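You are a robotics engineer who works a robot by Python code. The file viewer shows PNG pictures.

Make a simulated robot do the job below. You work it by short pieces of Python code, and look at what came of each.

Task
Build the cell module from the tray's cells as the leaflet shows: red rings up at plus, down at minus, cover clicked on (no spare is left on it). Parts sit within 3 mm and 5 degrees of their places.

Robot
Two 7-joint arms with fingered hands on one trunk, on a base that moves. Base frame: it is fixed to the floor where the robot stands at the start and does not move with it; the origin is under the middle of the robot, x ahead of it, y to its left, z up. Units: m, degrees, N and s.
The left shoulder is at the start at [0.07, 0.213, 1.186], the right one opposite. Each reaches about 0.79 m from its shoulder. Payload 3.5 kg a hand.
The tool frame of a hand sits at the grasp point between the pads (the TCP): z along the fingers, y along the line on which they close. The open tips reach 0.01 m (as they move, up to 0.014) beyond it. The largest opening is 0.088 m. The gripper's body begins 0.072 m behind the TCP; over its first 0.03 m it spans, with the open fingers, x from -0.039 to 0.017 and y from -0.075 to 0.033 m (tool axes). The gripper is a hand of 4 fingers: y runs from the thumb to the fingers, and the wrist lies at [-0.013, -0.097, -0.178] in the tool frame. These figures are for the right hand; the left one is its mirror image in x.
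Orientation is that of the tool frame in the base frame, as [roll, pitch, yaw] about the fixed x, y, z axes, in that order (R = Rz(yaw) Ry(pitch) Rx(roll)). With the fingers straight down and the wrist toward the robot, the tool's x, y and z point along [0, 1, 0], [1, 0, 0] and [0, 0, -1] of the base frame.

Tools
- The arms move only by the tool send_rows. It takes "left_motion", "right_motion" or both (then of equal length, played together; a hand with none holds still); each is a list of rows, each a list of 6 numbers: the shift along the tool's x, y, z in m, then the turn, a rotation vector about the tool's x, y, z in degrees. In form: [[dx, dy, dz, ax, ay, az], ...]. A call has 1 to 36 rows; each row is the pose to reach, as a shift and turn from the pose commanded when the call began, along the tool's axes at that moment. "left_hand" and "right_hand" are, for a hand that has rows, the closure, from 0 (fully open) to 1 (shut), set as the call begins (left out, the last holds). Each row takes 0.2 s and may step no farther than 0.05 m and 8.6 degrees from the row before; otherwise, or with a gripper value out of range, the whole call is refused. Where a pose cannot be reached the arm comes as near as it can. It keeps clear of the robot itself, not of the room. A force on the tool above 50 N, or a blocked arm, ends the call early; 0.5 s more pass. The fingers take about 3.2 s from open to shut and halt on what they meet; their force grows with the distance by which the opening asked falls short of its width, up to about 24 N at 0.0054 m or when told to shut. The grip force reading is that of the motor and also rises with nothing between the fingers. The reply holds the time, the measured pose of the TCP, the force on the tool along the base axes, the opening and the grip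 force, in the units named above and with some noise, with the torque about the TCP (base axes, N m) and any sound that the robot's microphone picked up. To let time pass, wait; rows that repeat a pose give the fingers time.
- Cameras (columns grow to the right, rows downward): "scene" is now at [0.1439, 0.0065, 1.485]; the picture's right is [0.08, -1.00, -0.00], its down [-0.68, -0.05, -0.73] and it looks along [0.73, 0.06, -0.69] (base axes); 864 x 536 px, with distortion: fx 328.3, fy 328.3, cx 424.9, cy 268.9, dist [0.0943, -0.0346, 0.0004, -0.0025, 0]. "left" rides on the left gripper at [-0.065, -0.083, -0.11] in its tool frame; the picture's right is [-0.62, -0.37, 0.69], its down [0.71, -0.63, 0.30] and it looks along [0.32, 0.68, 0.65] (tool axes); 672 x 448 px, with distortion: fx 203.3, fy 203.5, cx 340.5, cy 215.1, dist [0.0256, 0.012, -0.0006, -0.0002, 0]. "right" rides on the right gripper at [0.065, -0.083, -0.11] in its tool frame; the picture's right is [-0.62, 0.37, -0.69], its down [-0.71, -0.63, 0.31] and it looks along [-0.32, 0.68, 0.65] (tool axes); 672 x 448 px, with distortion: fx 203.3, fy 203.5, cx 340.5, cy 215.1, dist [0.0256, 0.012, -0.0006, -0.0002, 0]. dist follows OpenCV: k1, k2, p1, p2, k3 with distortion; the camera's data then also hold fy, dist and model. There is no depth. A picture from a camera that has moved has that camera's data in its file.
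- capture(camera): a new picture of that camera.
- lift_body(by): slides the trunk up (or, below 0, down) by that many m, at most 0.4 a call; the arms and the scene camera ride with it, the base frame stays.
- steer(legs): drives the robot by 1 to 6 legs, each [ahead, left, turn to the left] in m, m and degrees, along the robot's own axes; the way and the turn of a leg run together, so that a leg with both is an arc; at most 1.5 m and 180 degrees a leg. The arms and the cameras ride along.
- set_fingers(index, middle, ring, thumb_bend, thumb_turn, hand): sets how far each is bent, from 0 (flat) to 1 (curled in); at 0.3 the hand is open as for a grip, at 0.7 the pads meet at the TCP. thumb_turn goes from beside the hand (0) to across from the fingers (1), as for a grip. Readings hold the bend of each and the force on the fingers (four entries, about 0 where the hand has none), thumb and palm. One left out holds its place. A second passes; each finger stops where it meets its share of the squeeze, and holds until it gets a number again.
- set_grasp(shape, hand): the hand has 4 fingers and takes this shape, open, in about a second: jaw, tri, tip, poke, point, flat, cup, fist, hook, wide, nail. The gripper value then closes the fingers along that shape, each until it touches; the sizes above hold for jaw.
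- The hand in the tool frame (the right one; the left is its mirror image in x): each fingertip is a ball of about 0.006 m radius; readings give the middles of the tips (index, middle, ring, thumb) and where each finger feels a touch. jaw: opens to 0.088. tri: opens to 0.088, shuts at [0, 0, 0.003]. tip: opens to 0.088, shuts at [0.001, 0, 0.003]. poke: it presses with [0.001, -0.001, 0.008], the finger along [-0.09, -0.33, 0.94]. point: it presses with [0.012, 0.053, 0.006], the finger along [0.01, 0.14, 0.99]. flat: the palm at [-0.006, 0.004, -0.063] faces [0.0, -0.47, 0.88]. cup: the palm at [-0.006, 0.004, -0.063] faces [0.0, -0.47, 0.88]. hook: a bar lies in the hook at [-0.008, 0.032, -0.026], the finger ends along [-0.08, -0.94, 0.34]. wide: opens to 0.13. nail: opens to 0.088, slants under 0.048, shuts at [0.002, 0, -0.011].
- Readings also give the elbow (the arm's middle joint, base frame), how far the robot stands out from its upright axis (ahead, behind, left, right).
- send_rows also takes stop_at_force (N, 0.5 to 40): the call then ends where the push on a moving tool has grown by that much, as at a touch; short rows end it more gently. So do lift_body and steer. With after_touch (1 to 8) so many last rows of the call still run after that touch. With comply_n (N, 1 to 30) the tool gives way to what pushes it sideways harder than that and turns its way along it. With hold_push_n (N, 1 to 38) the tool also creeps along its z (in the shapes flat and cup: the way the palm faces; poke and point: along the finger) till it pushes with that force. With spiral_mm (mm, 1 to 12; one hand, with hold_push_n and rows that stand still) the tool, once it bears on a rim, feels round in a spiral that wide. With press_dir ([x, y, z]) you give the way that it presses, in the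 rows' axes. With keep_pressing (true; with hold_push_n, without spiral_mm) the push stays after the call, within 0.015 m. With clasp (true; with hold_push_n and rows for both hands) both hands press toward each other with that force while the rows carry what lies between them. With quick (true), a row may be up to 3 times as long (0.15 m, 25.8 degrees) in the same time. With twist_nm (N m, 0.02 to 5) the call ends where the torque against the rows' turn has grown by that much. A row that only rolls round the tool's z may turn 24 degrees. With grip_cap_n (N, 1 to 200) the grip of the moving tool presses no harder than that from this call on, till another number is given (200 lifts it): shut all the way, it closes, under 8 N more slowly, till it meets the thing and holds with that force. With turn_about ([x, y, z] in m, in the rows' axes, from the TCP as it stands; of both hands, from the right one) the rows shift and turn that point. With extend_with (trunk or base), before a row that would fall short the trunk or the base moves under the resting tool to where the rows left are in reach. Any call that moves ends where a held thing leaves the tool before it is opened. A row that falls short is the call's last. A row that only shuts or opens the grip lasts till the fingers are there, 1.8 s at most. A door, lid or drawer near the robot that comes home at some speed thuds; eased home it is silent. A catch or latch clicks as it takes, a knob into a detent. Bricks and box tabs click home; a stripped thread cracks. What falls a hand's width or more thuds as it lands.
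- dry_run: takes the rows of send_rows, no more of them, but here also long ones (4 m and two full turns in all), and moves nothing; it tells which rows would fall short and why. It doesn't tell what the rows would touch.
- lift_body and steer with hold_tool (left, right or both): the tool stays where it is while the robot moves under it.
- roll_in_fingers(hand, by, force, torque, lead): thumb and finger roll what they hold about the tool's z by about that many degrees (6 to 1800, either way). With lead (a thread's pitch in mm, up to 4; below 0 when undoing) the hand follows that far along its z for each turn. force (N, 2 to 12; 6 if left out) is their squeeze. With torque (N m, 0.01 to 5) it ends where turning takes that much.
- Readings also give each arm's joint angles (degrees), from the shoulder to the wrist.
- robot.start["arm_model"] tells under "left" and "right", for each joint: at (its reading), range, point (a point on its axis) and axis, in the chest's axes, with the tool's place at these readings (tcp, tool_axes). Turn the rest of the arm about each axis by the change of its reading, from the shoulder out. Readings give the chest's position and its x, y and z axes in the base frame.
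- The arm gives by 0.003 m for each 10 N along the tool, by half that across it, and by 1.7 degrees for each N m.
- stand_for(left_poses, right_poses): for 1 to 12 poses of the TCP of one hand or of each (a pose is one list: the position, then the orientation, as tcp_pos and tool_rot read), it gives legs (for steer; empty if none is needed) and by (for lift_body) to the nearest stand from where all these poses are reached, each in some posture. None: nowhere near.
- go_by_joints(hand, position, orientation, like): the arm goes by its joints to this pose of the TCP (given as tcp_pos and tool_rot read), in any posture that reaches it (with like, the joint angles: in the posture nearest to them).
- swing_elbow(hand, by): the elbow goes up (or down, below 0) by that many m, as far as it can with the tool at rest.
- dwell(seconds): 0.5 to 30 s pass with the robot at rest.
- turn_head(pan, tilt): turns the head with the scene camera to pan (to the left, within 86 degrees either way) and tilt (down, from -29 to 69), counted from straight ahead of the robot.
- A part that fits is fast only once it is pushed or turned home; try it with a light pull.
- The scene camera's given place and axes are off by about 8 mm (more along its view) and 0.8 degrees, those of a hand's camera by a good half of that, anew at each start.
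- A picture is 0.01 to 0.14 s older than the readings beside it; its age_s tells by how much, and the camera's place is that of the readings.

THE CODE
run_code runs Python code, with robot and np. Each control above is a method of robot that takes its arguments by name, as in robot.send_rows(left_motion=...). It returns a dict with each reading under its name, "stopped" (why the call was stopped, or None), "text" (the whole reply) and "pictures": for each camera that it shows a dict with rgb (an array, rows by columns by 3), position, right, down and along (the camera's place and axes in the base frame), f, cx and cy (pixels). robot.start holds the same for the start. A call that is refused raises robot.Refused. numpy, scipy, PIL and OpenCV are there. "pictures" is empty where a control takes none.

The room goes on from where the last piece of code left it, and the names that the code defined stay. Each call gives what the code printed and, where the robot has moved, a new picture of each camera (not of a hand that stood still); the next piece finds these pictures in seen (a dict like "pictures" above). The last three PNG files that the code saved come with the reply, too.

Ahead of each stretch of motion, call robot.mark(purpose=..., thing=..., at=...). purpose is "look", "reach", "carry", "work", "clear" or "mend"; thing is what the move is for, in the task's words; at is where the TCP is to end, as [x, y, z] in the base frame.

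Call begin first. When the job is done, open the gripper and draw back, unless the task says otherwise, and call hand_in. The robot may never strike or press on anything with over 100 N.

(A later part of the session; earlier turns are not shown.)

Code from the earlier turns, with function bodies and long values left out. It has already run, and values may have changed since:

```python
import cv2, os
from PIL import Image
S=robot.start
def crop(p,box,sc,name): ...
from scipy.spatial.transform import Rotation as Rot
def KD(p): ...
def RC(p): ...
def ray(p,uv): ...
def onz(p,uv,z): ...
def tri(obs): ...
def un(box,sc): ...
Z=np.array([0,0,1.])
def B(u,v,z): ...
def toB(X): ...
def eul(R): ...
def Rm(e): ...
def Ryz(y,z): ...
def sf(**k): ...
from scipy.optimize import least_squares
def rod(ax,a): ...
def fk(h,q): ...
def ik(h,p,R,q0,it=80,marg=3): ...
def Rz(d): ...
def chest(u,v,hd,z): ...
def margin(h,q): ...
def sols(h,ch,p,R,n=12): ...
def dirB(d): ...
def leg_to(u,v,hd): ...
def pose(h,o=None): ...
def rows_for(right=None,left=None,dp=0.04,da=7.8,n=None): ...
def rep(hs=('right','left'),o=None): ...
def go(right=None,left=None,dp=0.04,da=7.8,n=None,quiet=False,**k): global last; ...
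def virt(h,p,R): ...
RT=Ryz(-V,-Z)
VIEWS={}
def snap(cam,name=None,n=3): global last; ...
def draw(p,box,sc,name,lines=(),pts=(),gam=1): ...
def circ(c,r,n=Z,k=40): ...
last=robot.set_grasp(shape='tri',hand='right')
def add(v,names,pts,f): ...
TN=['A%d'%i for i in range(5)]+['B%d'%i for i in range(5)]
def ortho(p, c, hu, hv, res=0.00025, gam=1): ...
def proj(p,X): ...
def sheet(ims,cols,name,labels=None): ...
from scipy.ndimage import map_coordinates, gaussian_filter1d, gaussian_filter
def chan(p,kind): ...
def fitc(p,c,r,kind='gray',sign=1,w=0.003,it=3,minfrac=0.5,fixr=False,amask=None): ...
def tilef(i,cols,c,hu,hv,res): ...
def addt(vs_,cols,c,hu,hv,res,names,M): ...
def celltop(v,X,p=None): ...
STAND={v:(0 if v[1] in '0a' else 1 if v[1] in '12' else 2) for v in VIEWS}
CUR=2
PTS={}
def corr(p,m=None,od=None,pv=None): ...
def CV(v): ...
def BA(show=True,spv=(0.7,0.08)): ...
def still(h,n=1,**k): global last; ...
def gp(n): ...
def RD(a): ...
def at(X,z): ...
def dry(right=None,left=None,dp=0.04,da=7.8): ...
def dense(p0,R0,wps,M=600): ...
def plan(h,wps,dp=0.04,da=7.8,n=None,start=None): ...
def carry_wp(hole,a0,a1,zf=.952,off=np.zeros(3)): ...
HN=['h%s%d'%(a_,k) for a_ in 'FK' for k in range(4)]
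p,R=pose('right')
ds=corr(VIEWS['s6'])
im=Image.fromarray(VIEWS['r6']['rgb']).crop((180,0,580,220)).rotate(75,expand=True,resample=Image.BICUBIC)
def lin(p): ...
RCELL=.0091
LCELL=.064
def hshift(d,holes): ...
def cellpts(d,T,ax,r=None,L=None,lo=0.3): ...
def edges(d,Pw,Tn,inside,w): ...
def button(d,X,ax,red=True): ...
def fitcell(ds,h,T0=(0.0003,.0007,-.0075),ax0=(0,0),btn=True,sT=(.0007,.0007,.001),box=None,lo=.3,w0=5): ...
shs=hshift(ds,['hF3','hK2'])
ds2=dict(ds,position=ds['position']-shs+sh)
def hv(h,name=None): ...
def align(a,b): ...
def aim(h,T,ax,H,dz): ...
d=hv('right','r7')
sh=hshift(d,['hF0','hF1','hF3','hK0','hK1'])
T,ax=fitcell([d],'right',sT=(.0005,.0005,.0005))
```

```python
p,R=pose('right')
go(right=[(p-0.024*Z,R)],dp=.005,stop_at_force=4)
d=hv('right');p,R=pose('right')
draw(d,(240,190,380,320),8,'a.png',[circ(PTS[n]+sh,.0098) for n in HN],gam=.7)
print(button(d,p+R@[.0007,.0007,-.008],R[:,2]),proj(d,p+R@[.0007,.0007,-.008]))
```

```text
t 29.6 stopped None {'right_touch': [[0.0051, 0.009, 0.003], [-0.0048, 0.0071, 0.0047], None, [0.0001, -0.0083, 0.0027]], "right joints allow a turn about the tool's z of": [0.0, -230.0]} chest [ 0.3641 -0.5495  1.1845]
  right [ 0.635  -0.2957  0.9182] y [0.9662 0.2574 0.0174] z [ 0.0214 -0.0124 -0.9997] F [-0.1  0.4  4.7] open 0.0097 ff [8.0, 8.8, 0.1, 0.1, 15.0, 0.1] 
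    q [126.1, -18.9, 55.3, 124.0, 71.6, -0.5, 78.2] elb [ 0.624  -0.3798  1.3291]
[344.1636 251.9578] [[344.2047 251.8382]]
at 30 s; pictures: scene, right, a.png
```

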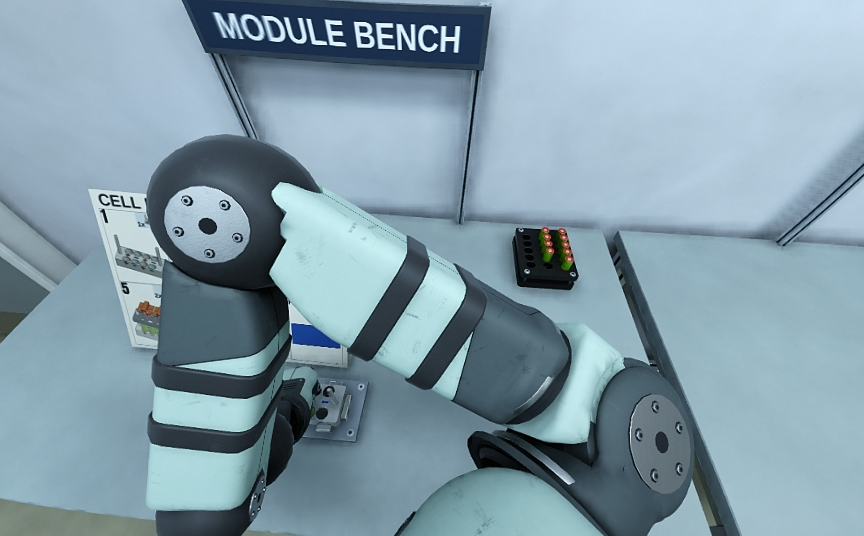

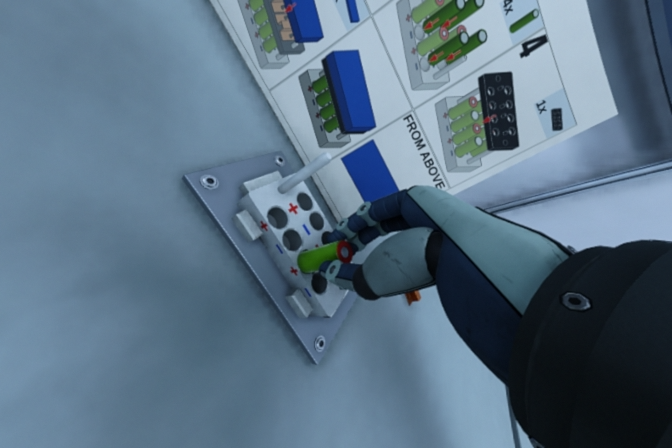

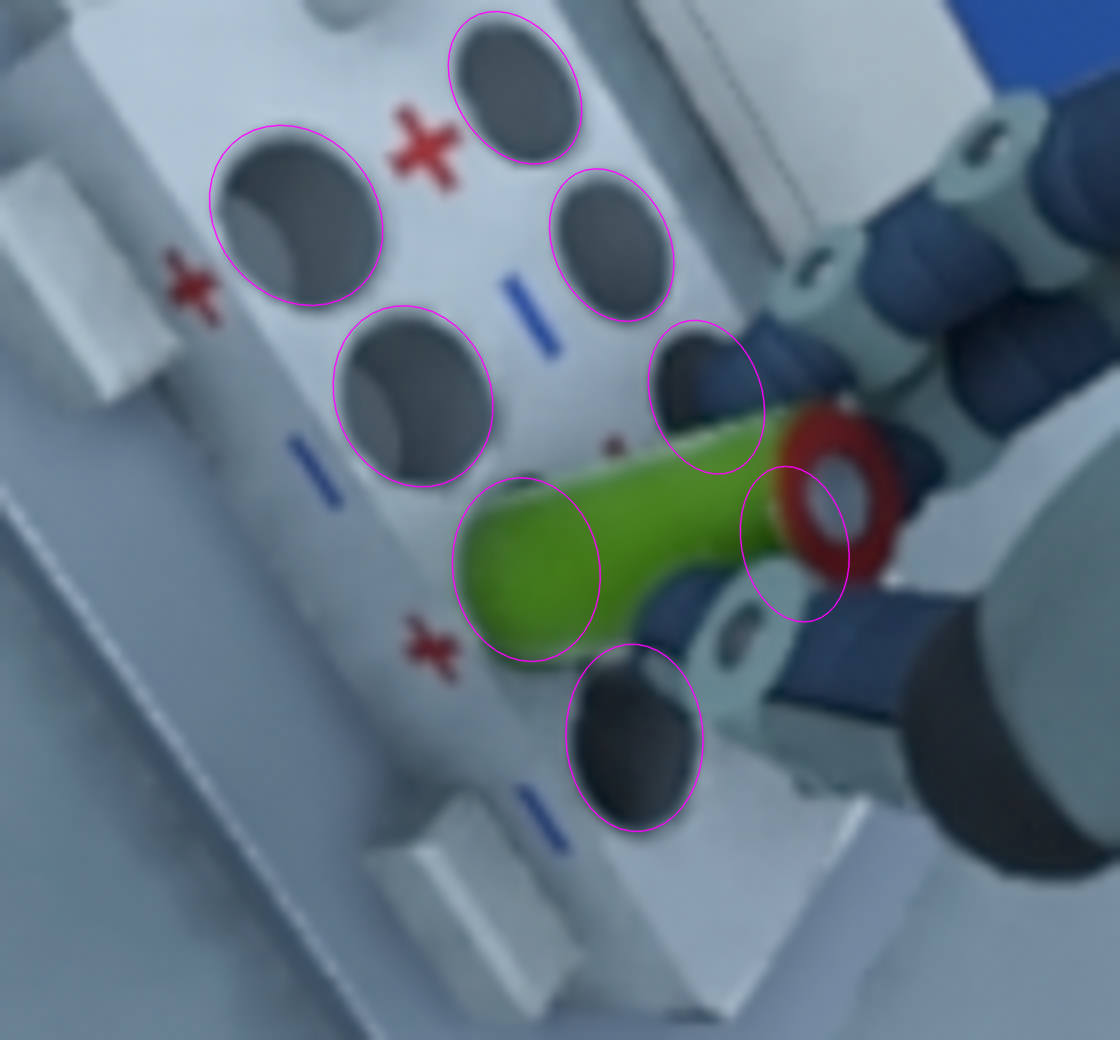

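```python
def RL(a,lean): return RD(a)@rod(np.array([0,1.,0]),np.radians(lean))
print(toB(RL(0,15)[:,2]))
p,R=pose('right')
for a_,ln in [(0,0),(-5,0),(-8,0),(0,12),(-5,12),(-10,12),(-15,12),(-10,20),(-20,20)]:
    print(a_,ln,end=' ');dry(right=[(at(p,.96),R),(at(PTS['hF0'],.99),RL(a_+10,ln)),(at(PTS['hF0'],.96),RL(a_,ln)),(at(PTS['hF0'],.918),RL(a_,ln))])
```

```text
[ 0.      0.2588 -0.9659]
0 0 [7] ['every row is in reach']
-5 0 [7] ['every row is in reach']
-8 0 [7] ['every row is in reach']
0 12 [7] ['every row is in reach']
-5 12 [8] ['every row is in reach']
-10 12 [8] ['every row is in reach']
-15 12 [8] ['every row is in reach']
-10 20 [9] ['every row is in reach']
-20 20 [10] ["right hand would fall short: row 8, 9, 10 (row 8: the arm would meet the robot's body; short by 0.008 m and 2.0 degrees; the last pose is in reach with the trunk moved by -0.15 m; with extend_with the robot looks for a place from which the rows are in reach)"]
at 30 s; pictures: scene
```

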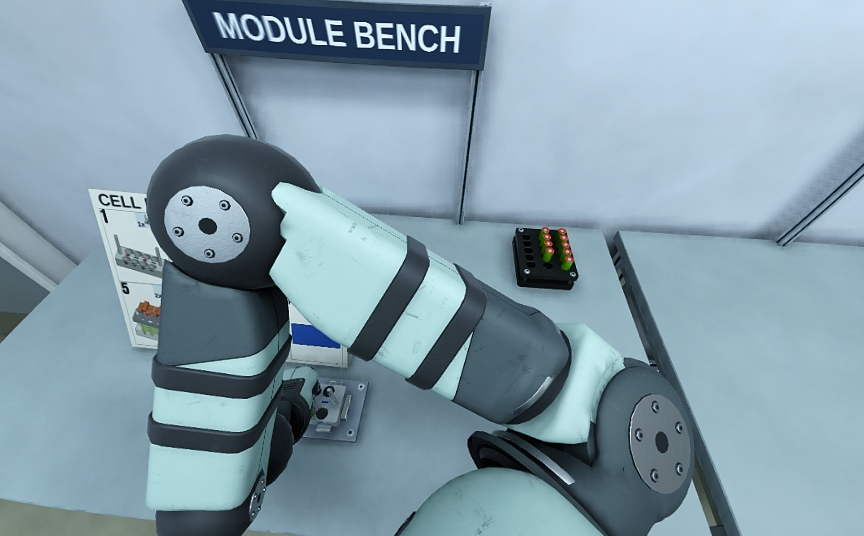

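```python
def go(right=None,left=None,dp=0.04,da=7.8,n=None,quiet=False,pre=0,post=0,**k):
    global last
    rw=rows_for(right,left,dp,da,n);rw={a:[[0.]*6]*pre+b+[b[-1]]*post for a,b in rw.items()};last=robot.send_rows(**rw,**k)
    if not quiet:rep([h for h in ('right','left') if h+'_motion' in rw])
    return last
def rep(hs=('right','left'),o=None):
    o=o or last;std=set(S.keys())
    print('t',o['time'],'STOPPED '+str(o['stopped']) if o['stopped'] else '',{k:o[k] for k in o if k not in std and 'joints allow' not in k},'chestz',o['chest position'][2])
    for h in hs:
        p,R=pose(h,o);print(' ',h,toB(p),'y',np.round(toB(R[:,1]),3),'z',np.round(toB(R[:,2]),3),'F',np.round(toB(o[h+'_wrist_force']),1),'open',o[h+'_opening'],'ff',o[h+'_finger forces'],'q',[round(x) for x in o[h+'_joint angles']])
LEFTOVER=list(TN);LEFTOVER.remove('A0')
def back_wp(n,a1):
    p,R=pose('right');G=gp(n)
    return [(at(p,.955),R,.02),(at(p,.985)+B(.008,-.008,0),RD(a1),.035),(B(.82,-.47,1.0),RD((a1-90)/2)),(at(G,.975)+B(-.012,.02,0),RD(-87)),(at(G,.942),RT,.025)]
def tshift(d):
    sh=[]
    for n in LEFTOVER:
        o=fitc(d,PTS[n],.004,'red',1,w=.0025,minfrac=.8)
        if o and o[2]<.25: sh.append((n,o[0]-PTS[n]))
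    print('  tray',[(n,np.round(toB(x)[:2]*1e3,1).tolist()) for n,x in sh]);return dict(sh)
robot.mark(purpose="clear",thing="first plus cell",at=list(at(p,.955)))
still('right',1,right_hand=0.745)
robot.mark(purpose="reach",thing="second plus cell",at=list(gp('A1')))
go(right=back_wp('A1',15));print(last['right_fingertips'])
d=hv('right','r8');ts=tshift(d)
```

```text
t 31.1  {'left_mean force': [-0.04, 0.22, -0.04], 'right_mean force': [-0.2, 0.41, 1.01]} chestz 1.1844
  right [ 0.6341 -0.2947  0.9163] y [0.966 0.257 0.016] z [ 0.02  -0.013 -1.   ] F [-0.1 -0.5 -0.6] open 0.0217 ff [0.1, 0.0, 0.0, 0.1, 0.0, 0.1] q [126, -19, 55, 124, 72, 0, 78]
    tips [[0.0066, 0.0173, 0.003], [-0.0078, 0.0169, 0.0029], [-0.021, -0.0045, -0.0477], [-0.0007, -0.0182, 0.0034]]
t 36.3  {} chestz 1.1851
  right [ 1.0208 -0.7343  0.9424] y [-0.003 -1.     0.005] z [-0.01  -0.005 -1.   ] F [0.6 0.5 0.5] open 0.0217 ff [0.0, 0.0, 0.0, 0.1, 0.0, 0.0] q [140, 45, -18, 89, 62, -23, 63]
[[0.0066, 0.0173, 0.003], [-0.0078, 0.0169, 0.0029], [-0.0198, -0.0059, -0.047], [-0.0007, -0.0182, 0.0034]]
  tray [('A1', [2.0, -0.1]), ('A2', [2.0, 0.0]), ('A3', [1.8, 0.1]), ('A4', [1.7, 0.2]), ('B2', [2.2, -0.1]), ('B3', [2.1, 0.3]), ('B4', [1.9, 0.5])]
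at 36 s; pictures: scene, right
```

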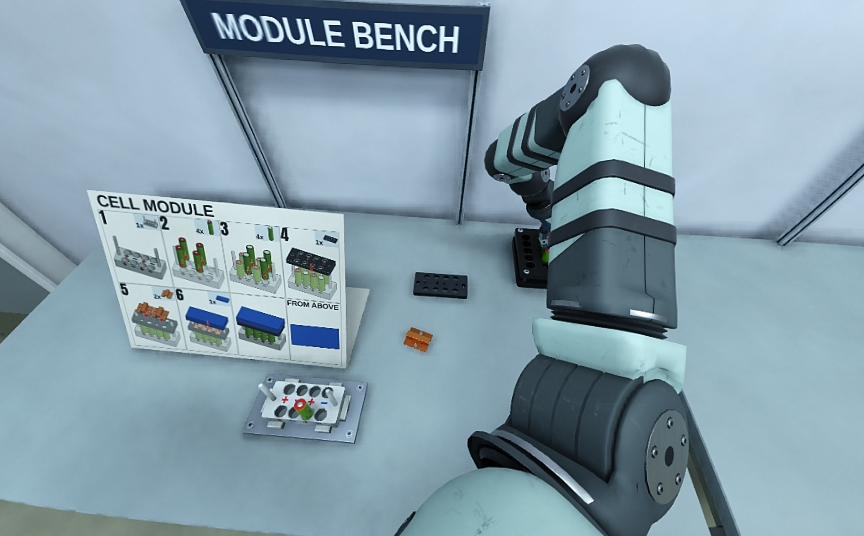

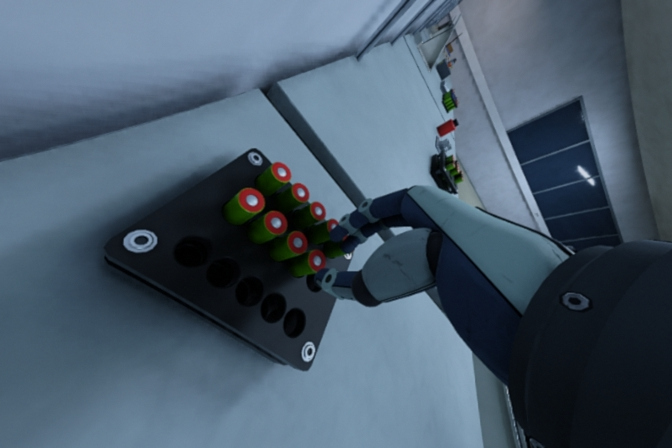

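```python
def pick(n,ts):
    G=gp(n)+(ts[n] if n in ts else np.median(list(ts.values()),0))
    go(right=[(at(G,.933),RT,.008),(G,RT,.01)]);still('right',1,right_hand=1.0,grip_cap_n=16);LEFTOVER.remove(n)
pick('A1',ts)
def carry_wp(hole,a0,a1,zf=.955,via=None):
    p,R=pose('right');H=PTS[hole];am=max(a1,15)
    return [(at(p,.96),R,.014),(at(p,.995)+B(-.004,.006,0),RD(a0),.03),(B(.83,-.46,1.02),RD(a0+.5*(am-a0))),(at(H,1.003)+(B(.045,-.008,0) if via is None else via),RD(am-3)),(at(H,.98),RD((2*a1+am)/3),.03),(at(H,zf),RD(a1),.02)]
wp=carry_wp('hF0',-90,-8,.96);dry(right=wp+[(at(PTS['hF0'],.918),RD(-8))])
```

```text
t 37.8  {'right_touch': [None, [-0.0042, 0.0358, -0.0065], None, None]} chestz 1.1851
  right [ 1.0247 -0.7275  0.9161] y [ 0.005 -1.    -0.003] z [ 0.007  0.004 -1.   ] F [-1.2  0.2  0.4] open 0.0217 ff [0.0, 2.2, 0.0, 0.0, 0.0, 0.1] q [135, 46, -15, 87, 60, -21, 66]
t 39.2  {'left_mean force': [0.05, 0.1, 0.07], 'right_mean force': [-0.28, -0.07, 0.61], 'right_touch': [[0.0051, 0.0079, 0.004], [-0.0055, 0.0101, 0.003], None, [-0.0005, -0.0071, 0.0019]]} chestz 1.1851
  right [ 1.0242 -0.7288  0.9153] y [ 0.005 -1.    -0.005] z [ 0.007  0.005 -1.   ] F [ 0.7 -0.8 -0.1] open 0.0098 ff [6.2, 7.1, 0.0, 0.0, 10.7, 0.0] q [135, 47, -16, 87, 60, -21, 66]
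    tips [[0.0066, 0.0115, 0.0036], [-0.007, 0.0144, 0.0028], [-0.0215, -0.0063, -0.0498], [0.0005, -0.0115, 0.0017]]
[25] ["right hand would fall short: row 22 (row 22: the arm would meet the robot's body; short by 0.021 m and 8.0 degrees; another posture of the arm reaches the last pose; with extend_with the robot looks for a place from which the rows are in reach)"]
at 39 s; pictures: scene, right
```

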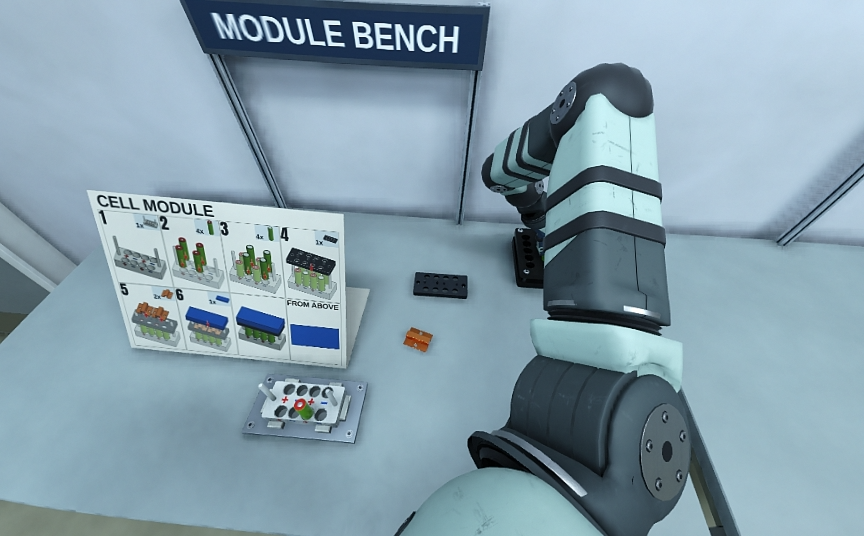

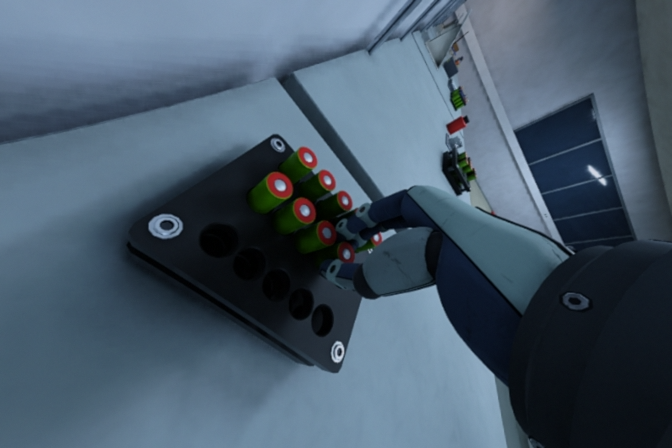

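```python
def dry(right=None,left=None,dp=0.04,da=7.8):
    rw=rows_for(right,left,dp,da);t=[x for x in robot.dry_run(**rw)['text'].split('\n') if 'fingertips' not in x];print([len(v) for v in rw.values()],t);return t[0].startswith('every row')
wp=carry_wp('hF0',-90,0,.956)
if dry(right=wp+[(at(PTS['hF0'],.94),RD(-5),.005),(at(PTS['hF0'],.918),RD(-5),.01)]):
    robot.mark(purpose="carry",thing="second plus cell",at=list(at(PTS['hF0'],.92)))
    go(right=wp)
    d=hv('right','r9');sh=hshift(d,['hF1','hK0','hK1','hF3','hF0']);T,ax=fitcell([d],'right',sT=(.0007,.0007,.0007))
    print(toB(T+ax*LCELL-PTS['hF0']-sh),toB(ax))
    dl=corr(snap('left','l9'));Image.fromarray(dl['rgb']).save('a.png')
```

```text
[30] ["right hand would fall short: row 22 (row 22: the arm would meet the robot's body; short by 0.01 m and 1.0 degrees; another posture of the arm reaches the last pose; with extend_with the robot looks for a place from which the rows are in reach)"]
at 39 s; pictures: scene
```

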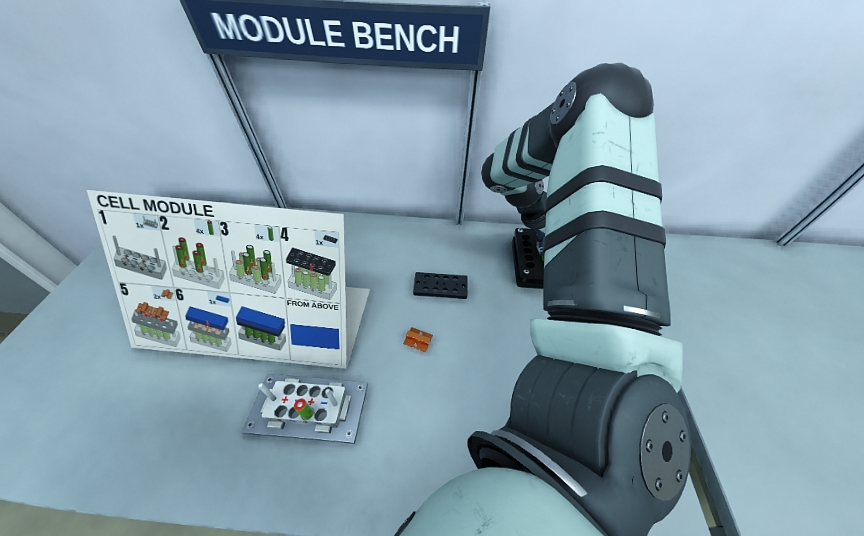

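```python
def chs(): return (np.array(last['chest position']),np.array(last['chest axes']).T)
def Rh(z,roll):
    R=Ryz(Z,z);return R@rod(Z,np.radians(roll))
def ang(A,B_): return np.degrees(Rot.from_matrix(A@B_.T).magnitude())
ch=chs();out=[]
for pos in [B(.62,-.25,1.08),B(.68,-.33,1.08),B(.66,-.28,1.14),B(.66,-.28,1.03)]:
  for az in (110,130,150):
    for el in (-20,0):
      dz=dirB(az)*np.cos(np.radians(el))+Z*np.sin(np.radians(el));row={}
      for h,z_,pp,R0 in (('right',dz,pos-.025*dz,RT),('left',-dz,pos+.025*dz,RD(0))):
        best=[]
        for roll in range(-180,180,30):
            R=Rh(z_,roll);a_=ang(R,R0)
            if a_>135:continue
            so=sols(h,ch,pp,R,5)
            if so and margin(h,so[0])>15: best.append((roll,round(a_),round(margin(h,so[0])),round(so[0][6])))
        row[h]=best
      print(toB(pos),az,el,row)
```

```text
[ 0.62 -0.25  1.08] 110 -20 {'right': [(-60, 116, 17, -148)], 'left': [(-150, 128, 38, 34), (-120, 117, 33, 19), (-90, 111, 36, -2), (-60, 110, 28, -21)]}
[ 0.62 -0.25  1.08] 110 0 {'right': [], 'left': [(-180, 132, 45, 60), (-150, 114, 34, 35), (-120, 100, 28, 6), (-90, 92, 31, -4), (-60, 90, 39, -30), (-30, 97, 42, -51)]}
[ 0.62 -0.25  1.08] 130 -20 {'right': [(-150, 71, 25, 121), (-120, 72, 27, 136), (-90, 84, 19, -153), (-60, 102, 35, -137), (-30, 124, 30, -116)], 'left': [(-120, 124, 16, 14), (-90, 115, 21, -19), (-60, 110, 22, -42), (-30, 111, 23, -60)]}
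[ 0.62 -0.25  1.08] 130 0 {'right': [(-150, 90, 20, 110), (-120, 92, 32, 123), (-90, 100, 24, 145)], 'left': [(-150, 126, 16, 48), (-60, 90, 23, -47), (-30, 92, 18, -63), (60, 132, 20, 141)]}
[ 0.62 -0.25  1.08] 150 -20 {'right': [(-180, 90, 26, 80), (-150, 75, 36, 97), (-120, 70, 19, 153), (-60, 90, 17, -108), (0, 132, 38, -91)], 'left': [(-60, 113, 21, -73), (60, 132, 15, -138)]}
[ 0.62 -0.25  1.08] 150 0 {'right': [(-180, 104, 26, 97), (-150, 94, 37, 103), (-120, 90, 38, 120), (-90, 94, 26, 126), (-60, 104, 19, 153), (-30, 120, 31, -98), (150, 120, 15, 46)], 'left': [(-30, 90, 20, -98), (0, 94, 25, -104), (30, 104, 38, -126), (60, 120, 25, -147)]}
[ 0.68 -0.33  1.08] 110 -20 {'right': [(-60, 116, 15, -154)], 'left': [(-150, 128, 35, 41), (-120, 117, 32, 29), (-90, 111, 34, -10), (-60, 110, 26, -29), (-30, 115, 36, -53)]}
[ 0.68 -0.33  1.08] 110 0 {'right': [], 'left': [(-180, 132, 32, 58), (-150, 114, 32, 44), (-120, 100, 25, 24), (-90, 92, 28, -11), (-60, 90, 37, -39), (-30, 97, 33, -55), (0, 109, 42, -83), (30, 126, 18, -85)]}
[ 0.68 -0.33  1.08] 130 -20 {'right': [(-150, 71, 20, 108), (-120, 72, 28, 131), (-90, 84, 23, 149), (-60, 102, 34, -138), (-30, 124, 28, -120)], 'left': [(-120, 124, 16, 11), (-90, 115, 21, -30), (-60, 110, 20, -53), (30, 128, 29, -104)]}
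[ 0.68 -0.33  1.08] 130 0 {'right': [(-150, 90, 19, 97), (-120, 92, 30, 115), (-90, 100, 32, 140), (-60, 114, 17, -131)], 'left': [(-150, 126, 16, 55), (-60, 90, 21, -59), (-30, 92, 31, -77), (0, 100, 23, -89), (30, 114, 23, -103), (60, 132, 32, -130)]}
[ 0.68 -0.33  1.08] 150 -20 {'right': [(-180, 90, 21, 67), (-150, 75, 26, 82), (-90, 75, 22, 149), (-60, 90, 16, -99), (-30, 109, 35, -96), (0, 132, 37, -84)], 'left': [(-60, 113, 15, -81), (0, 113, 28, -131), (30, 120, 23, -130)]}
[ 0.68 -0.33  1.08] 150 0 {'right': [(-180, 104, 23, 62), (-150, 94, 29, 103), (-120, 90, 29, 107)], 'left': [(-30, 90, 22, -104), (0, 94, 32, -118), (30, 104, 36, -136)]}
[ 0.66 -0.28  1.14] 110 -20 {'right': [(-60, 116, 16, -141)], 'left': [(-150, 128, 37, 45), (-120, 117, 30, 18), (-90, 111, 31, -1), (-60, 110, 26, -21)]}
[ 0.66 -0.28  1.14] 110 0 {'right': [(-60, 126, 19, -153)], 'left': [(-180, 132, 48, 71), (-150, 114, 36, 44), (-120, 100, 28, 34), (-90, 92, 27, -3), (-60, 90, 35, -29), (-30, 97, 26, -42), (0, 109, 30, -58)]}
[ 0.66 -0.28  1.14] 130 -20 {'right': [(-180, 79, 17, 101), (-150, 71, 23, 115), (-120, 72, 30, 142), (-90, 84, 23, -143), (-60, 102, 33, -124), (-30, 124, 28, -105)], 'left': [(-90, 115, 16, -18), (-60, 110, 21, -46), (0, 117, 27, -81)]}
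[ 0.66 -0.28  1.14] 130 0 {'right': [(-150, 90, 23, 111), (-120, 92, 32, 132), (-90, 100, 16, -156)], 'left': [(-150, 126, 18, 63), (-60, 90, 19, -43), (-30, 92, 29, -77), (0, 100, 18, -77), (60, 132, 19, -108)]}
[ 0.66 -0.28  1.14] 150 -20 {'right': [(-180, 90, 27, 74), (-150, 75, 32, 94), (-120, 70, 28, 134), (-90, 75, 20, 143), (0, 132, 35, -87), (150, 109, 17, 58)], 'left': [(0, 113, 16, -103), (60, 132, 23, -149)]}
[ 0.66 -0.28  1.14] 150 0 {'right': [(-180, 104, 28, 72), (-150, 94, 40, 93), (-120, 90, 20, 92), (-90, 94, 18, 130), (150, 120, 17, 52)], 'left': [(-30, 90, 16, -92), (0, 94, 27, -106), (30, 104, 32, -122), (60, 120, 26, -146)]}
[ 0.66 -0.28  1.03] 110 -20 {'right': [(-120, 79, 17, 148), (-60, 116, 16, -156)], 'left': [(-150, 128, 44, 34), (-120, 117, 40, 14), (-90, 111, 42, -6), (-60, 110, 24, -22)]}
[ 0.66 -0.28  1.03] 110 0 {'right': [(-120, 97, 17, 135), (-90, 109, 23, 149)], 'left': [(-180, 132, 46, 74), (-150, 114, 38, 58), (-120, 100, 33, -3), (-90, 92, 36, -17), (-60, 90, 47, -40), (-30, 97, 38, -54), (0, 109, 29, -115)]}
[ 0.66 -0.28  1.03] 130 -20 {'right': [(-150, 71, 24, 108), (-120, 72, 32, 135), (-60, 102, 30, -139), (-30, 124, 37, -121)], 'left': [(-120, 124, 25, 15), (-90, 115, 30, -23), (-60, 110, 30, -48)]}
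[ 0.66 -0.28  1.03] 130 0 {'right': [(-150, 90, 23, 98), (-120, 92, 36, 111), (-90, 100, 15, 119), (-60, 114, 25, -147)], 'left': [(-150, 126, 20, 42), (-120, 109, 16, 21), (-90, 97, 21, -24), (-60, 90, 31, -53), (-30, 92, 20, -67), (60, 132, 22, 150)]}
[ 0.66 -0.28  1.03] 150 -20 {'right': [(-180, 90, 25, 70), (-150, 75, 34, 103), (-120, 70, 39, 124), (-90, 75, 27, 124), (-60, 90, 25, -137)], 'left': [(-90, 120, 22, -50), (60, 132, 25, -147)]}
[ 0.66 -0.28  1.03] 150 0 {'right': [(-180, 104, 29, 58), (-150, 94, 41, 117), (-120, 90, 34, 102), (-90, 94, 18, 154), (150, 120, 19, 54)], 'left': [(-60, 94, 20, -79), (-30, 90, 21, -93), (0, 94, 20, -106), (30, 104, 26, -125), (60, 120, 17, -155)]}
at 39 s; pictures: none, as the robot has not moved
```

```python
HD=dirB(135);RHR=Rh(HD,-135);RHL=Rh(-HD,-45);HP=B(.66,-.28,1.06)
LW=B(.52,-.04,1.04)
if dry(right=wp+[(at(PTS['hF0'],.94),RD(-5),.005),(at(PTS['hF0'],.918),RD(-5),.01)],left=[(LW,RHL)]): print('ok')
dry(right=wp,left=[(LW,RHL)])
```

```text
[30, 30] ["right hand would fall short: row 22 (row 22: the arm would meet the robot's body; short by 0.01 m and 1.0 degrees; another posture of the arm reaches the last pose; with extend_with the robot looks for a place from which the rows are in reach)"]
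[24, 24] ["right hand would fall short: row 22 (row 22: the arm would meet the robot's body; short by 0.028 m and 5.0 degrees; another posture of the arm reaches the last pose; with extend_with the robot looks for a place from which the rows are in reach)"]
at 39 s; pictures: scene
```

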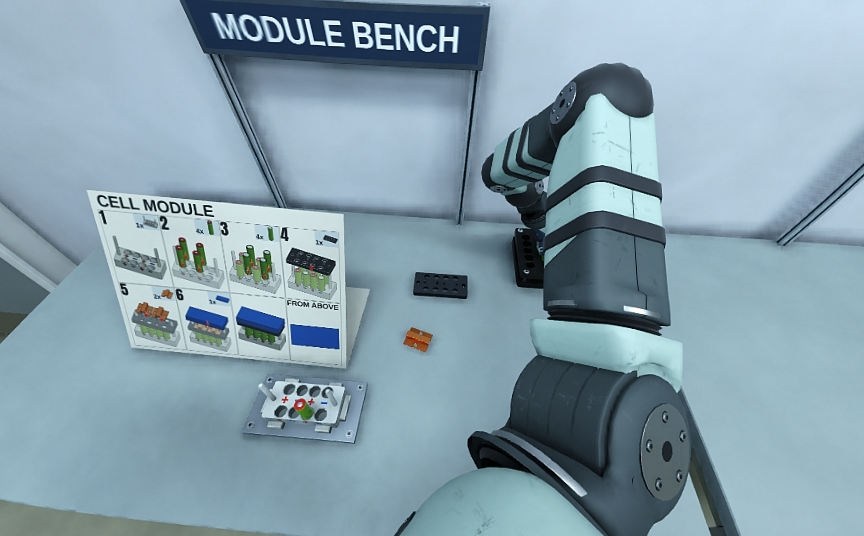

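```python
H=PTS['hF0']
base_=wp[:3]
c1=base_+[(at(H,1.003)+B(.05,-.03,0),RD(10)),(at(H,.968)+B(.012,-.012,0),RD(8),.025),(at(H,.955)+B(0,-.003,0),RD(3),.015)]
c2=base_+[(at(H,1.003)+B(.05,-.03,0),RD(15)),(at(H,.968)+B(.012,-.012,0),RD(15),.025),(at(H,.955)+B(0,-.005,0),RD(8),.015)]
for c_ in (c1,c2):
    dry(right=c_);dry(right=c_+[(at(H,.942),RD(-3),.005),(at(H,.918),RD(-3),.01)])
```

```text
[25] ["right hand would fall short: row 24 (row 24: the arm would meet the robot's body; short by 0.01 m and 2.0 degrees; another posture of the arm reaches the last pose; with extend_with the robot looks for a place from which the rows are in reach)"]
[30] ["right hand would fall short: row 23 (row 23: the arm would meet the robot's body; short by 0.01 m and 1.0 degrees; another posture of the arm reaches the last pose; with extend_with the robot looks for a place from which the rows are in reach)"]
[25] ["right hand would fall short: row 24 (row 24: the arm would meet the robot's body; short by 0.008 m and 3.0 degrees; another posture of the arm reaches the last pose; with extend_with the robot looks for a place from which the rows are in reach)"]
[30] ["right hand would fall short: row 24 (row 24: the arm would meet the robot's body; short by 0.006 m and 3.0 degrees; another posture of the arm reaches the last pose; with extend_with the robot looks for a place from which the rows are in reach)"]
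at 39 s; pictures: scene
```

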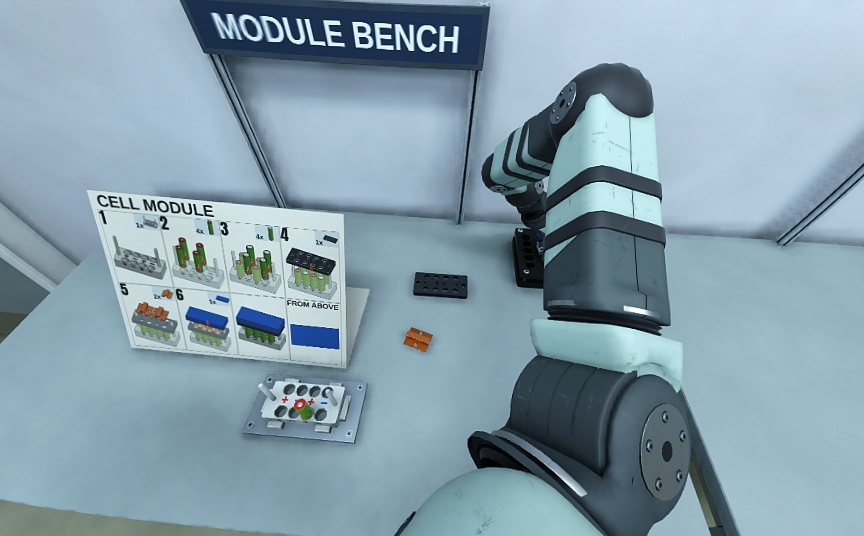

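```python
def selfmotion(h,ch,p,R,q0):
    c,Rc=ch;q,e=ik(h,Rc.T@(p-c),Rc.T@R,q0,marg=-30);out=[q]
    for sg in (1,-1):
        qq=q.copy();prev=None
        for k in range(14):
            pp,RR,pts,axs=fk(h,qq);J=np.vstack([np.cross(axs,pp-pts).T,axs.T]);nv=np.linalg.svd(J)[2][-1]
            nv=nv*sg*np.sign(nv[2]) if prev is None else nv*np.sign(nv@prev);prev=nv
            qq,e=ik(h,Rc.T@(p-c),Rc.T@R,qq+8*nv,marg=-60)
            if e<1e-3:out.append(qq)
    return sorted(out,key=lambda q:-margin(h,q))
q0=[131,-17,57,125,70,-4,77]
for u,v,hd,z in [(.364,-.551,51,1.185),(.364,-.551,51,1.26),(.364,-.551,51,1.11),(.364,-.551,61,1.185),(.364,-.551,61,1.25),(.33,-.551,61,1.185),(.35,-.52,61,1.185),(.364,-.551,68,1.185)]:
    ch=chest(u,v,hd,z);o=[selfmotion('right',ch,at(H,zz),RD(-5),q0)[0] for zz in (.92,.98)];ol=sols('left',ch,at(PTS['hF3'],.92),RD(10),10);ot=sols('right',ch,gp('B3'),RT,10)
    print(u,v,hd,z,[(np.round(q),round(margin('right',q))) for q in o],np.round(ol[0]),round(margin('right',ot[0])))
```

```text
0.364 -0.551 51 1.185 [(array([117., -20.,  57., 101.,  82., -12.,  76.]), 2), (array([129., -18.,  60., 104.,  80., -21.,  73.]), 4)] [104.   7.  72. 125.  59.  34. -17.] 54
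0.364 -0.551 51 1.26 [(array([102., -22.,  52.,  92.,  83.,  -2.,  76.]), 1), (array([114., -20.,  56.,  99.,  82., -10.,  76.]), 2)] [ 91.   7.  66. 119.  50.  44. -31.] 56
0.364 -0.551 51 1.11 [(array([135., -19.,  58., 105.,  75., -25.,  73.]), 4), (array([143., -16.,  61., 104.,  78., -32.,  66.]), 6)] [122.   7.  73. 129.  54.  19. -10.] 45
0.364 -0.551 61 1.185 [(array([124., -14.,  48., 113.,  71., -16.,  88.]), 9), (array([136., -13.,  51., 116.,  69., -25.,  84.]), 10)] [112.  -5.  65. 118.  43.  27. -23.] 57
0.364 -0.551 61 1.25 [(array([111., -16.,  44., 106.,  73.,  -8.,  89.]), 7), (array([123., -15.,  48., 113.,  71., -15.,  88.]), 8)] [ 93.  -2.  66. 112.  45.  37. -37.] 49
0.33 -0.551 61 1.185 [(array([124., -10.,  45., 114.,  70., -13.,  84.]), 13), (array([136.,  -9.,  46., 117.,  68., -21.,  80.]), 14)] [ 87.  -2.  88. 107.  67.  34. -39.] 48
0.35 -0.52 61 1.185 [(array([125., -11.,  48., 122.,  71., -13.,  92.]), 12), (array([137.,  -8.,  51., 125.,  68., -22.,  88.]), 15)] [102.  -8.  76. 115.  58.  30. -22.] 59
0.364 -0.551 68 1.185 [(array([124.,  -8.,  46., 120.,  71., -15.,  94.]), 13), (array([136.,  -6.,  48., 123.,  69., -24.,  90.]), 15)] [ 95.  -5.  81. 111.  58.  30. -38.] 51
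at 39 s; pictures: none, as the robot has not moved
```

```python
robot.mark(purpose="carry",thing="second plus cell",at=list(at(PTS['hF0'],.92)))
p,R=pose('right')
go(right=[(at(p,.96),R,.014),(at(p,1.0),RT,.03)])
last=robot.steer(legs=[leg_to(.345,-.545,61)]);rep(['right']);print(last['robot x, y, heading'],toB(last['chest position']))
wp=[(B(.83,-.44,1.02),RD(-35)),(at(H,1.003)+B(.045,-.012,0),RD(3)),(at(H,.98),RD(-4),.03),(at(H,.956),RD(-8),.02)]
dry(right=wp,left=[(LW,RHL)]);dry(right=wp+[(at(H,.918),RD(-8),.01)])
```

```text
t 40.8  {'right_touch': [[0.0045, 0.0072, 0.0028], [-0.0053, 0.0104, 0.003], None, [0.0008, -0.0078, 0.0016]]} chestz 1.1851
  right [ 1.0236 -0.7274  1.0005] y [-0. -1.  0.] z [-0.003 -0.    -1.   ] F [-0.5 -0.   0.1] open 0.0095 ff [6.5, 9.3, 0.1, 0.1, 14.2, 0.0] q [147, 40, -22, 89, 66, -28, 58]
t 42.5  {'right_touch': [[0.0048, 0.0072, 0.0032], [-0.0055, 0.0092, 0.0029], None, [-0.0004, -0.0077, 0.0014]]} chestz 1.1858
  right [ 1.0286 -0.5972  1.    ] y [ 0.179 -0.984  0.003] z [-0.005 -0.004 -1.   ] F [-0.5 -0.2 -0.4] open 0.0092 ff [6.5, 9.3, 0.0, 0.1, 14.2, 0.0] q [146, 40, -22, 88, 66, -28, 58]
[0.4935, -0.4144, 78.7] [ 0.3486 -0.5431  1.1858]
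[17, 17] ['every row is in reach']
[21] ['every row is in reach']
at 43 s; pictures: scene, right, left
```

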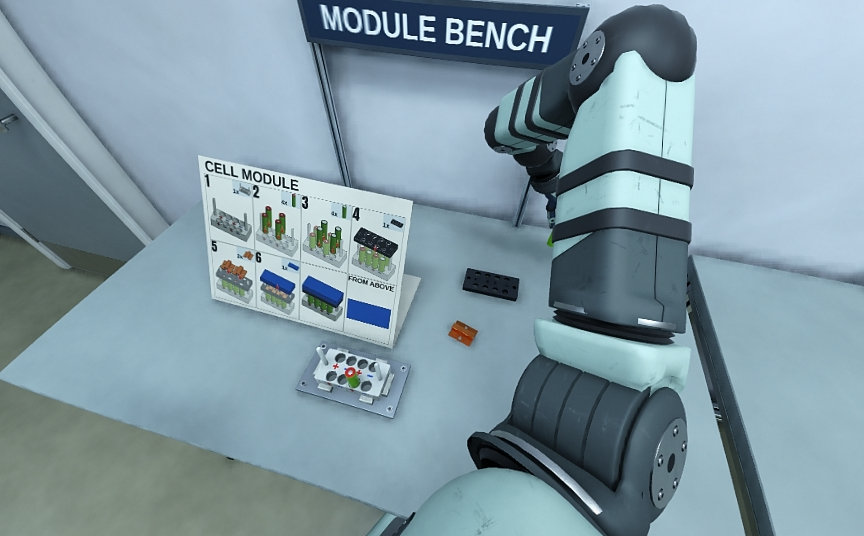

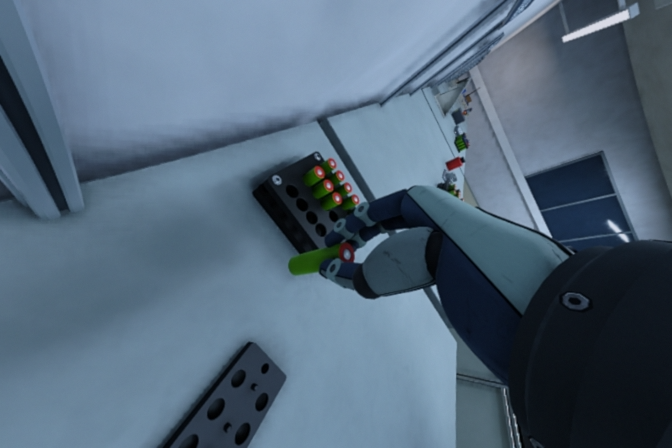

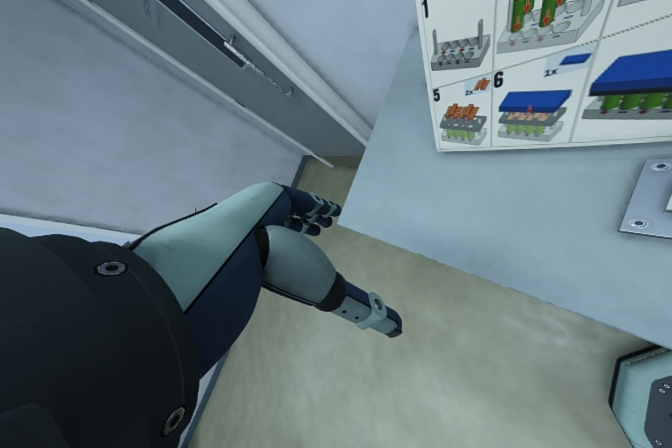

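```python
for v in VIEWS: STAND.setdefault(v,CUR)
d=hv('right','r9');T,ax=fitcell([d],'right',sT=(.0007,.0007,.0007));snap('scene','s9')
HD=dirB(145);RHR=Rh(HD,-135);RHL=Rh(-HD,-45);HP=B(.61,-.24,1.06);LW=B(.46,-.04,1.05)
p,R=pose('right');axt=R.T@ax;bt=R.T@(T+ax*LCELL-p)
def hold_pose(H,dz,a_,axt,bt):
    R=RD(a_);R=align(R@axt,-Z)@R;return H+dz*Z-R@bt,R
pf,Rf=hold_pose(H,.017,-8,axt,bt)
wp=wp[:2]+[(at(pf,.98),Rz(3)@Rf,.03),(pf,Rf,.02)]
if dry(right=wp,left=[(LW,RHL)]):
    go(right=wp,left=[(LW,RHL)])
    d=hv('right','r10');sh=hshift(d,['hF1','hK0','hK1','hF3']);T,ax=fitcell([d],'right',sT=(.0007,.0007,.0007))
    print(toB(T+ax*LCELL-PTS['hF0']-sh),toB(ax))
```

```text
cell top(tool mm) [-1.6791  0.3572 -7.4965] tilt deg [1.4089 0.9444] bottom(tool) [-0.106   1.4116 56.4755] n [43] rms 0.81
[17, 17] ['every row is in reach']
t 47.1  {'right_touch': [[0.0045, 0.0076, 0.0026], [-0.0058, 0.0097, 0.0028], None, [-0.0012, -0.008, 0.0027]]} chestz 1.1859
  right [ 0.6347 -0.2504  0.9532] y [ 0.99  -0.141 -0.014] z [-0.018 -0.026 -1.   ] F [0.7 0.1 0.6] open 0.0092 ff [6.3, 8.7, 0.1, 0.0, 11.2, 0.0] q [135, -13, 45, 117, 63, -24, 87]
  left [ 0.4597 -0.0394  1.0519] y [0.405 0.577 0.71 ] z [ 0.818 -0.575  0.001] F [-0.3 -0.2  0.1] open 0.0875 ff [0.1, 0.0, 0.1, 0.0, 0.1, 0.0] q [68, 52, 65, 82, -70, -38, -29]
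  holes 2 [-0.3613  1.5051  0.    ] [0.0026 0.2504 0.    ]
  cell top(tool mm) [-1.4974  0.0607 -7.4797] tilt deg [-1.4693  0.6665] bottom(tool) [-3.138   0.8049 56.495 ] n [42] rms 1.2
[-0.0009 -0.0073  0.0157] [-0.0099 -0.0527 -0.9986]
at 47 s; pictures: scene, right, left, fit.png
```

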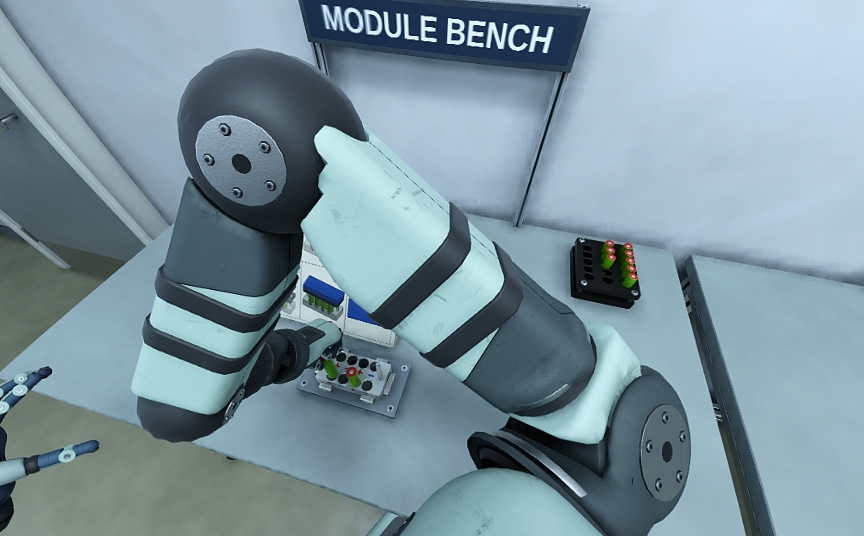

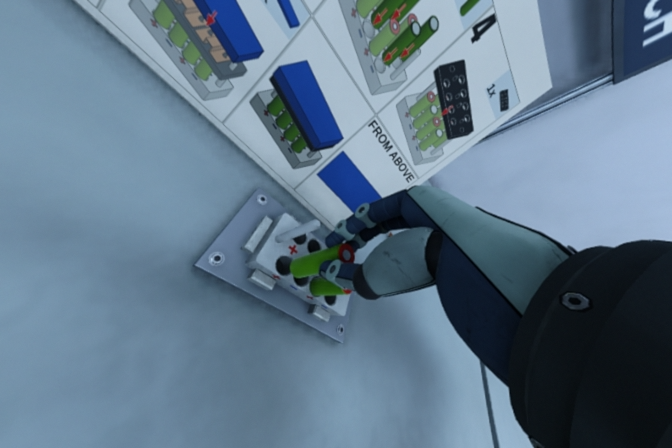

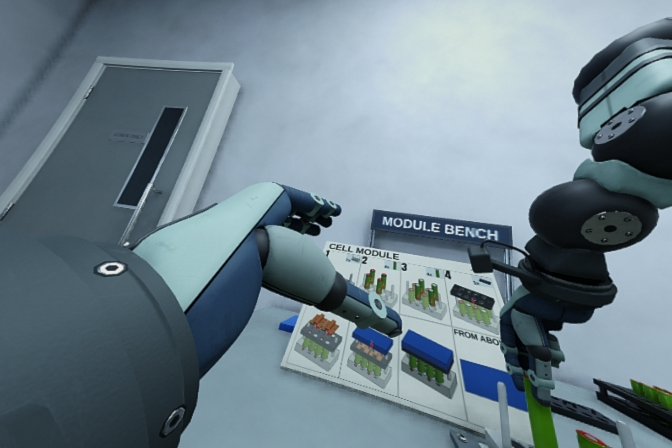

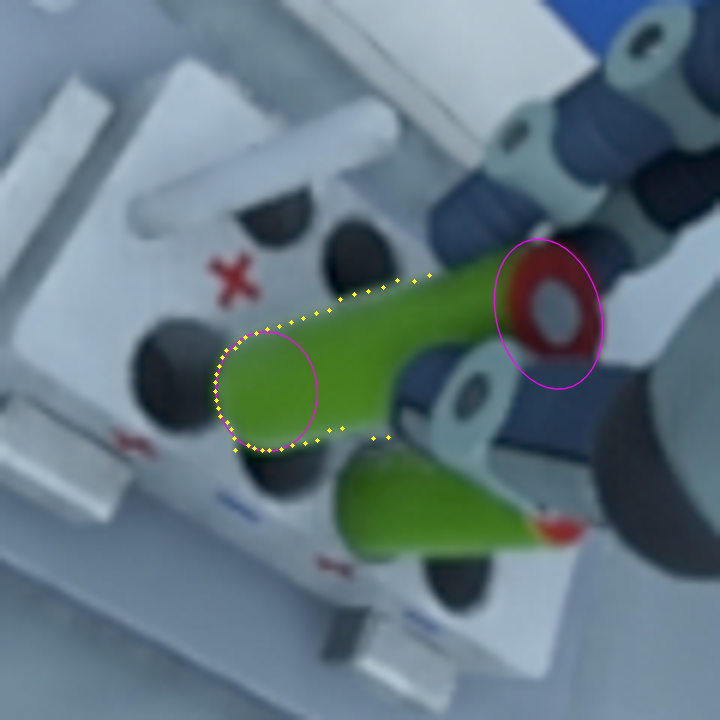

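```python
def circum(h):
    t=np.array(last[h+'_fingertips'])[[0,1,3],:2];c=np.linalg.solve(2*(t[1:]-t[0]),(t[1:]**2).sum(1)-(t[0]**2).sum());return c-[0,.0004]
print(circum('right'))
ds=corr(snap('scene','s10'));dl=corr(snap('left','l10'))
def blob(d,X,kind,rad=.006):
    for k in range(3):
        im,G=ortho(d,X,rad,rad,.0002);im=im.astype(float);m=np.linalg.norm(G-X,axis=2)<rad
        I={'red':im[...,0]-im[...,1]-.3*im[...,1],'dark':-im.mean(2),'blue':im[...,2]-im[...,0]-.3*im[...,1]}[kind]
        lo,hi=np.median(I[m]),I[m].max();w=np.clip(I-(lo+.35*(hi-lo)),0,None)*m;X=(G*w[...,None]).sum((0,1))/w.sum()
    return X
for dd in (d,ds):
    print([ (n,np.round(toB(blob(dd,PTS[n],k,r_)-PTS[n])[:2]*1e3,1)) for n,k,r_ in (('plus1','red',.007),('sFL','dark',.0035),('sBL','dark',.0035),('sFR','dark',.0035),('sBR','dark',.0035))])
shs=hshift(ds,['hK1','hK2','hF3'])
ds2=dict(ds,position=ds['position']-shs+sh)
T,ax=fitcell([d],'right',T0=np.r_[circum('right'),-.007],sT=(.0007,.0007,.001))
T,ax=fitcell([d,ds2],'right',T0=np.r_[circum('right'),-.007],sT=(.0007,.0007,.001))
print(toB(T+ax*LCELL-PTS['hF0']-sh),toB(ax))
draw(dl,(470,290,630,448),7,'a.png',[circ(T+ax*t,RCELL,ax) for t in (0,.03,.05)]+[circ(PTS['postL'],.003)],gam=.7)
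```

```text
[-0.0015  0.0009]
[('plus1', array([-0.2,  1.5])), ('sFL', array([0.5, 0.9])), ('sBL', array([0.1, 1.1])), ('sFR', array([0.3, 1.7])), ('sBR', array([-0.9, -5.1]))]
[('plus1', array([ 1.3, -0.6])), ('sFL', array([0.2, 1. ])), ('sBL', array([-2.1, -6.6])), ('sFR', array([0.8, 0.1])), ('sBR', array([0.6, 0.5]))]
  holes 2 [-0.028  -0.0563  0.    ] [0.2632 0.2606 0.    ]
  cell top(tool mm) [-1.9479  0.5995 -6.8491] tilt deg [-1.2111  0.4468] bottom(tool) [-3.3003  1.0985 57.1346] n [42] rms 1.01
  cell top(tool mm) [-1.4241 -0.1161 -7.8788] tilt deg [-1.2703  0.474 ] bottom(tool) [-2.8427  0.4132 56.1033] n [42, 37] rms 1.19
[-0.0013 -0.0069  0.0161] [-0.0127 -0.0488 -0.9987]
at 47 s; pictures: fit.png, a.png
```

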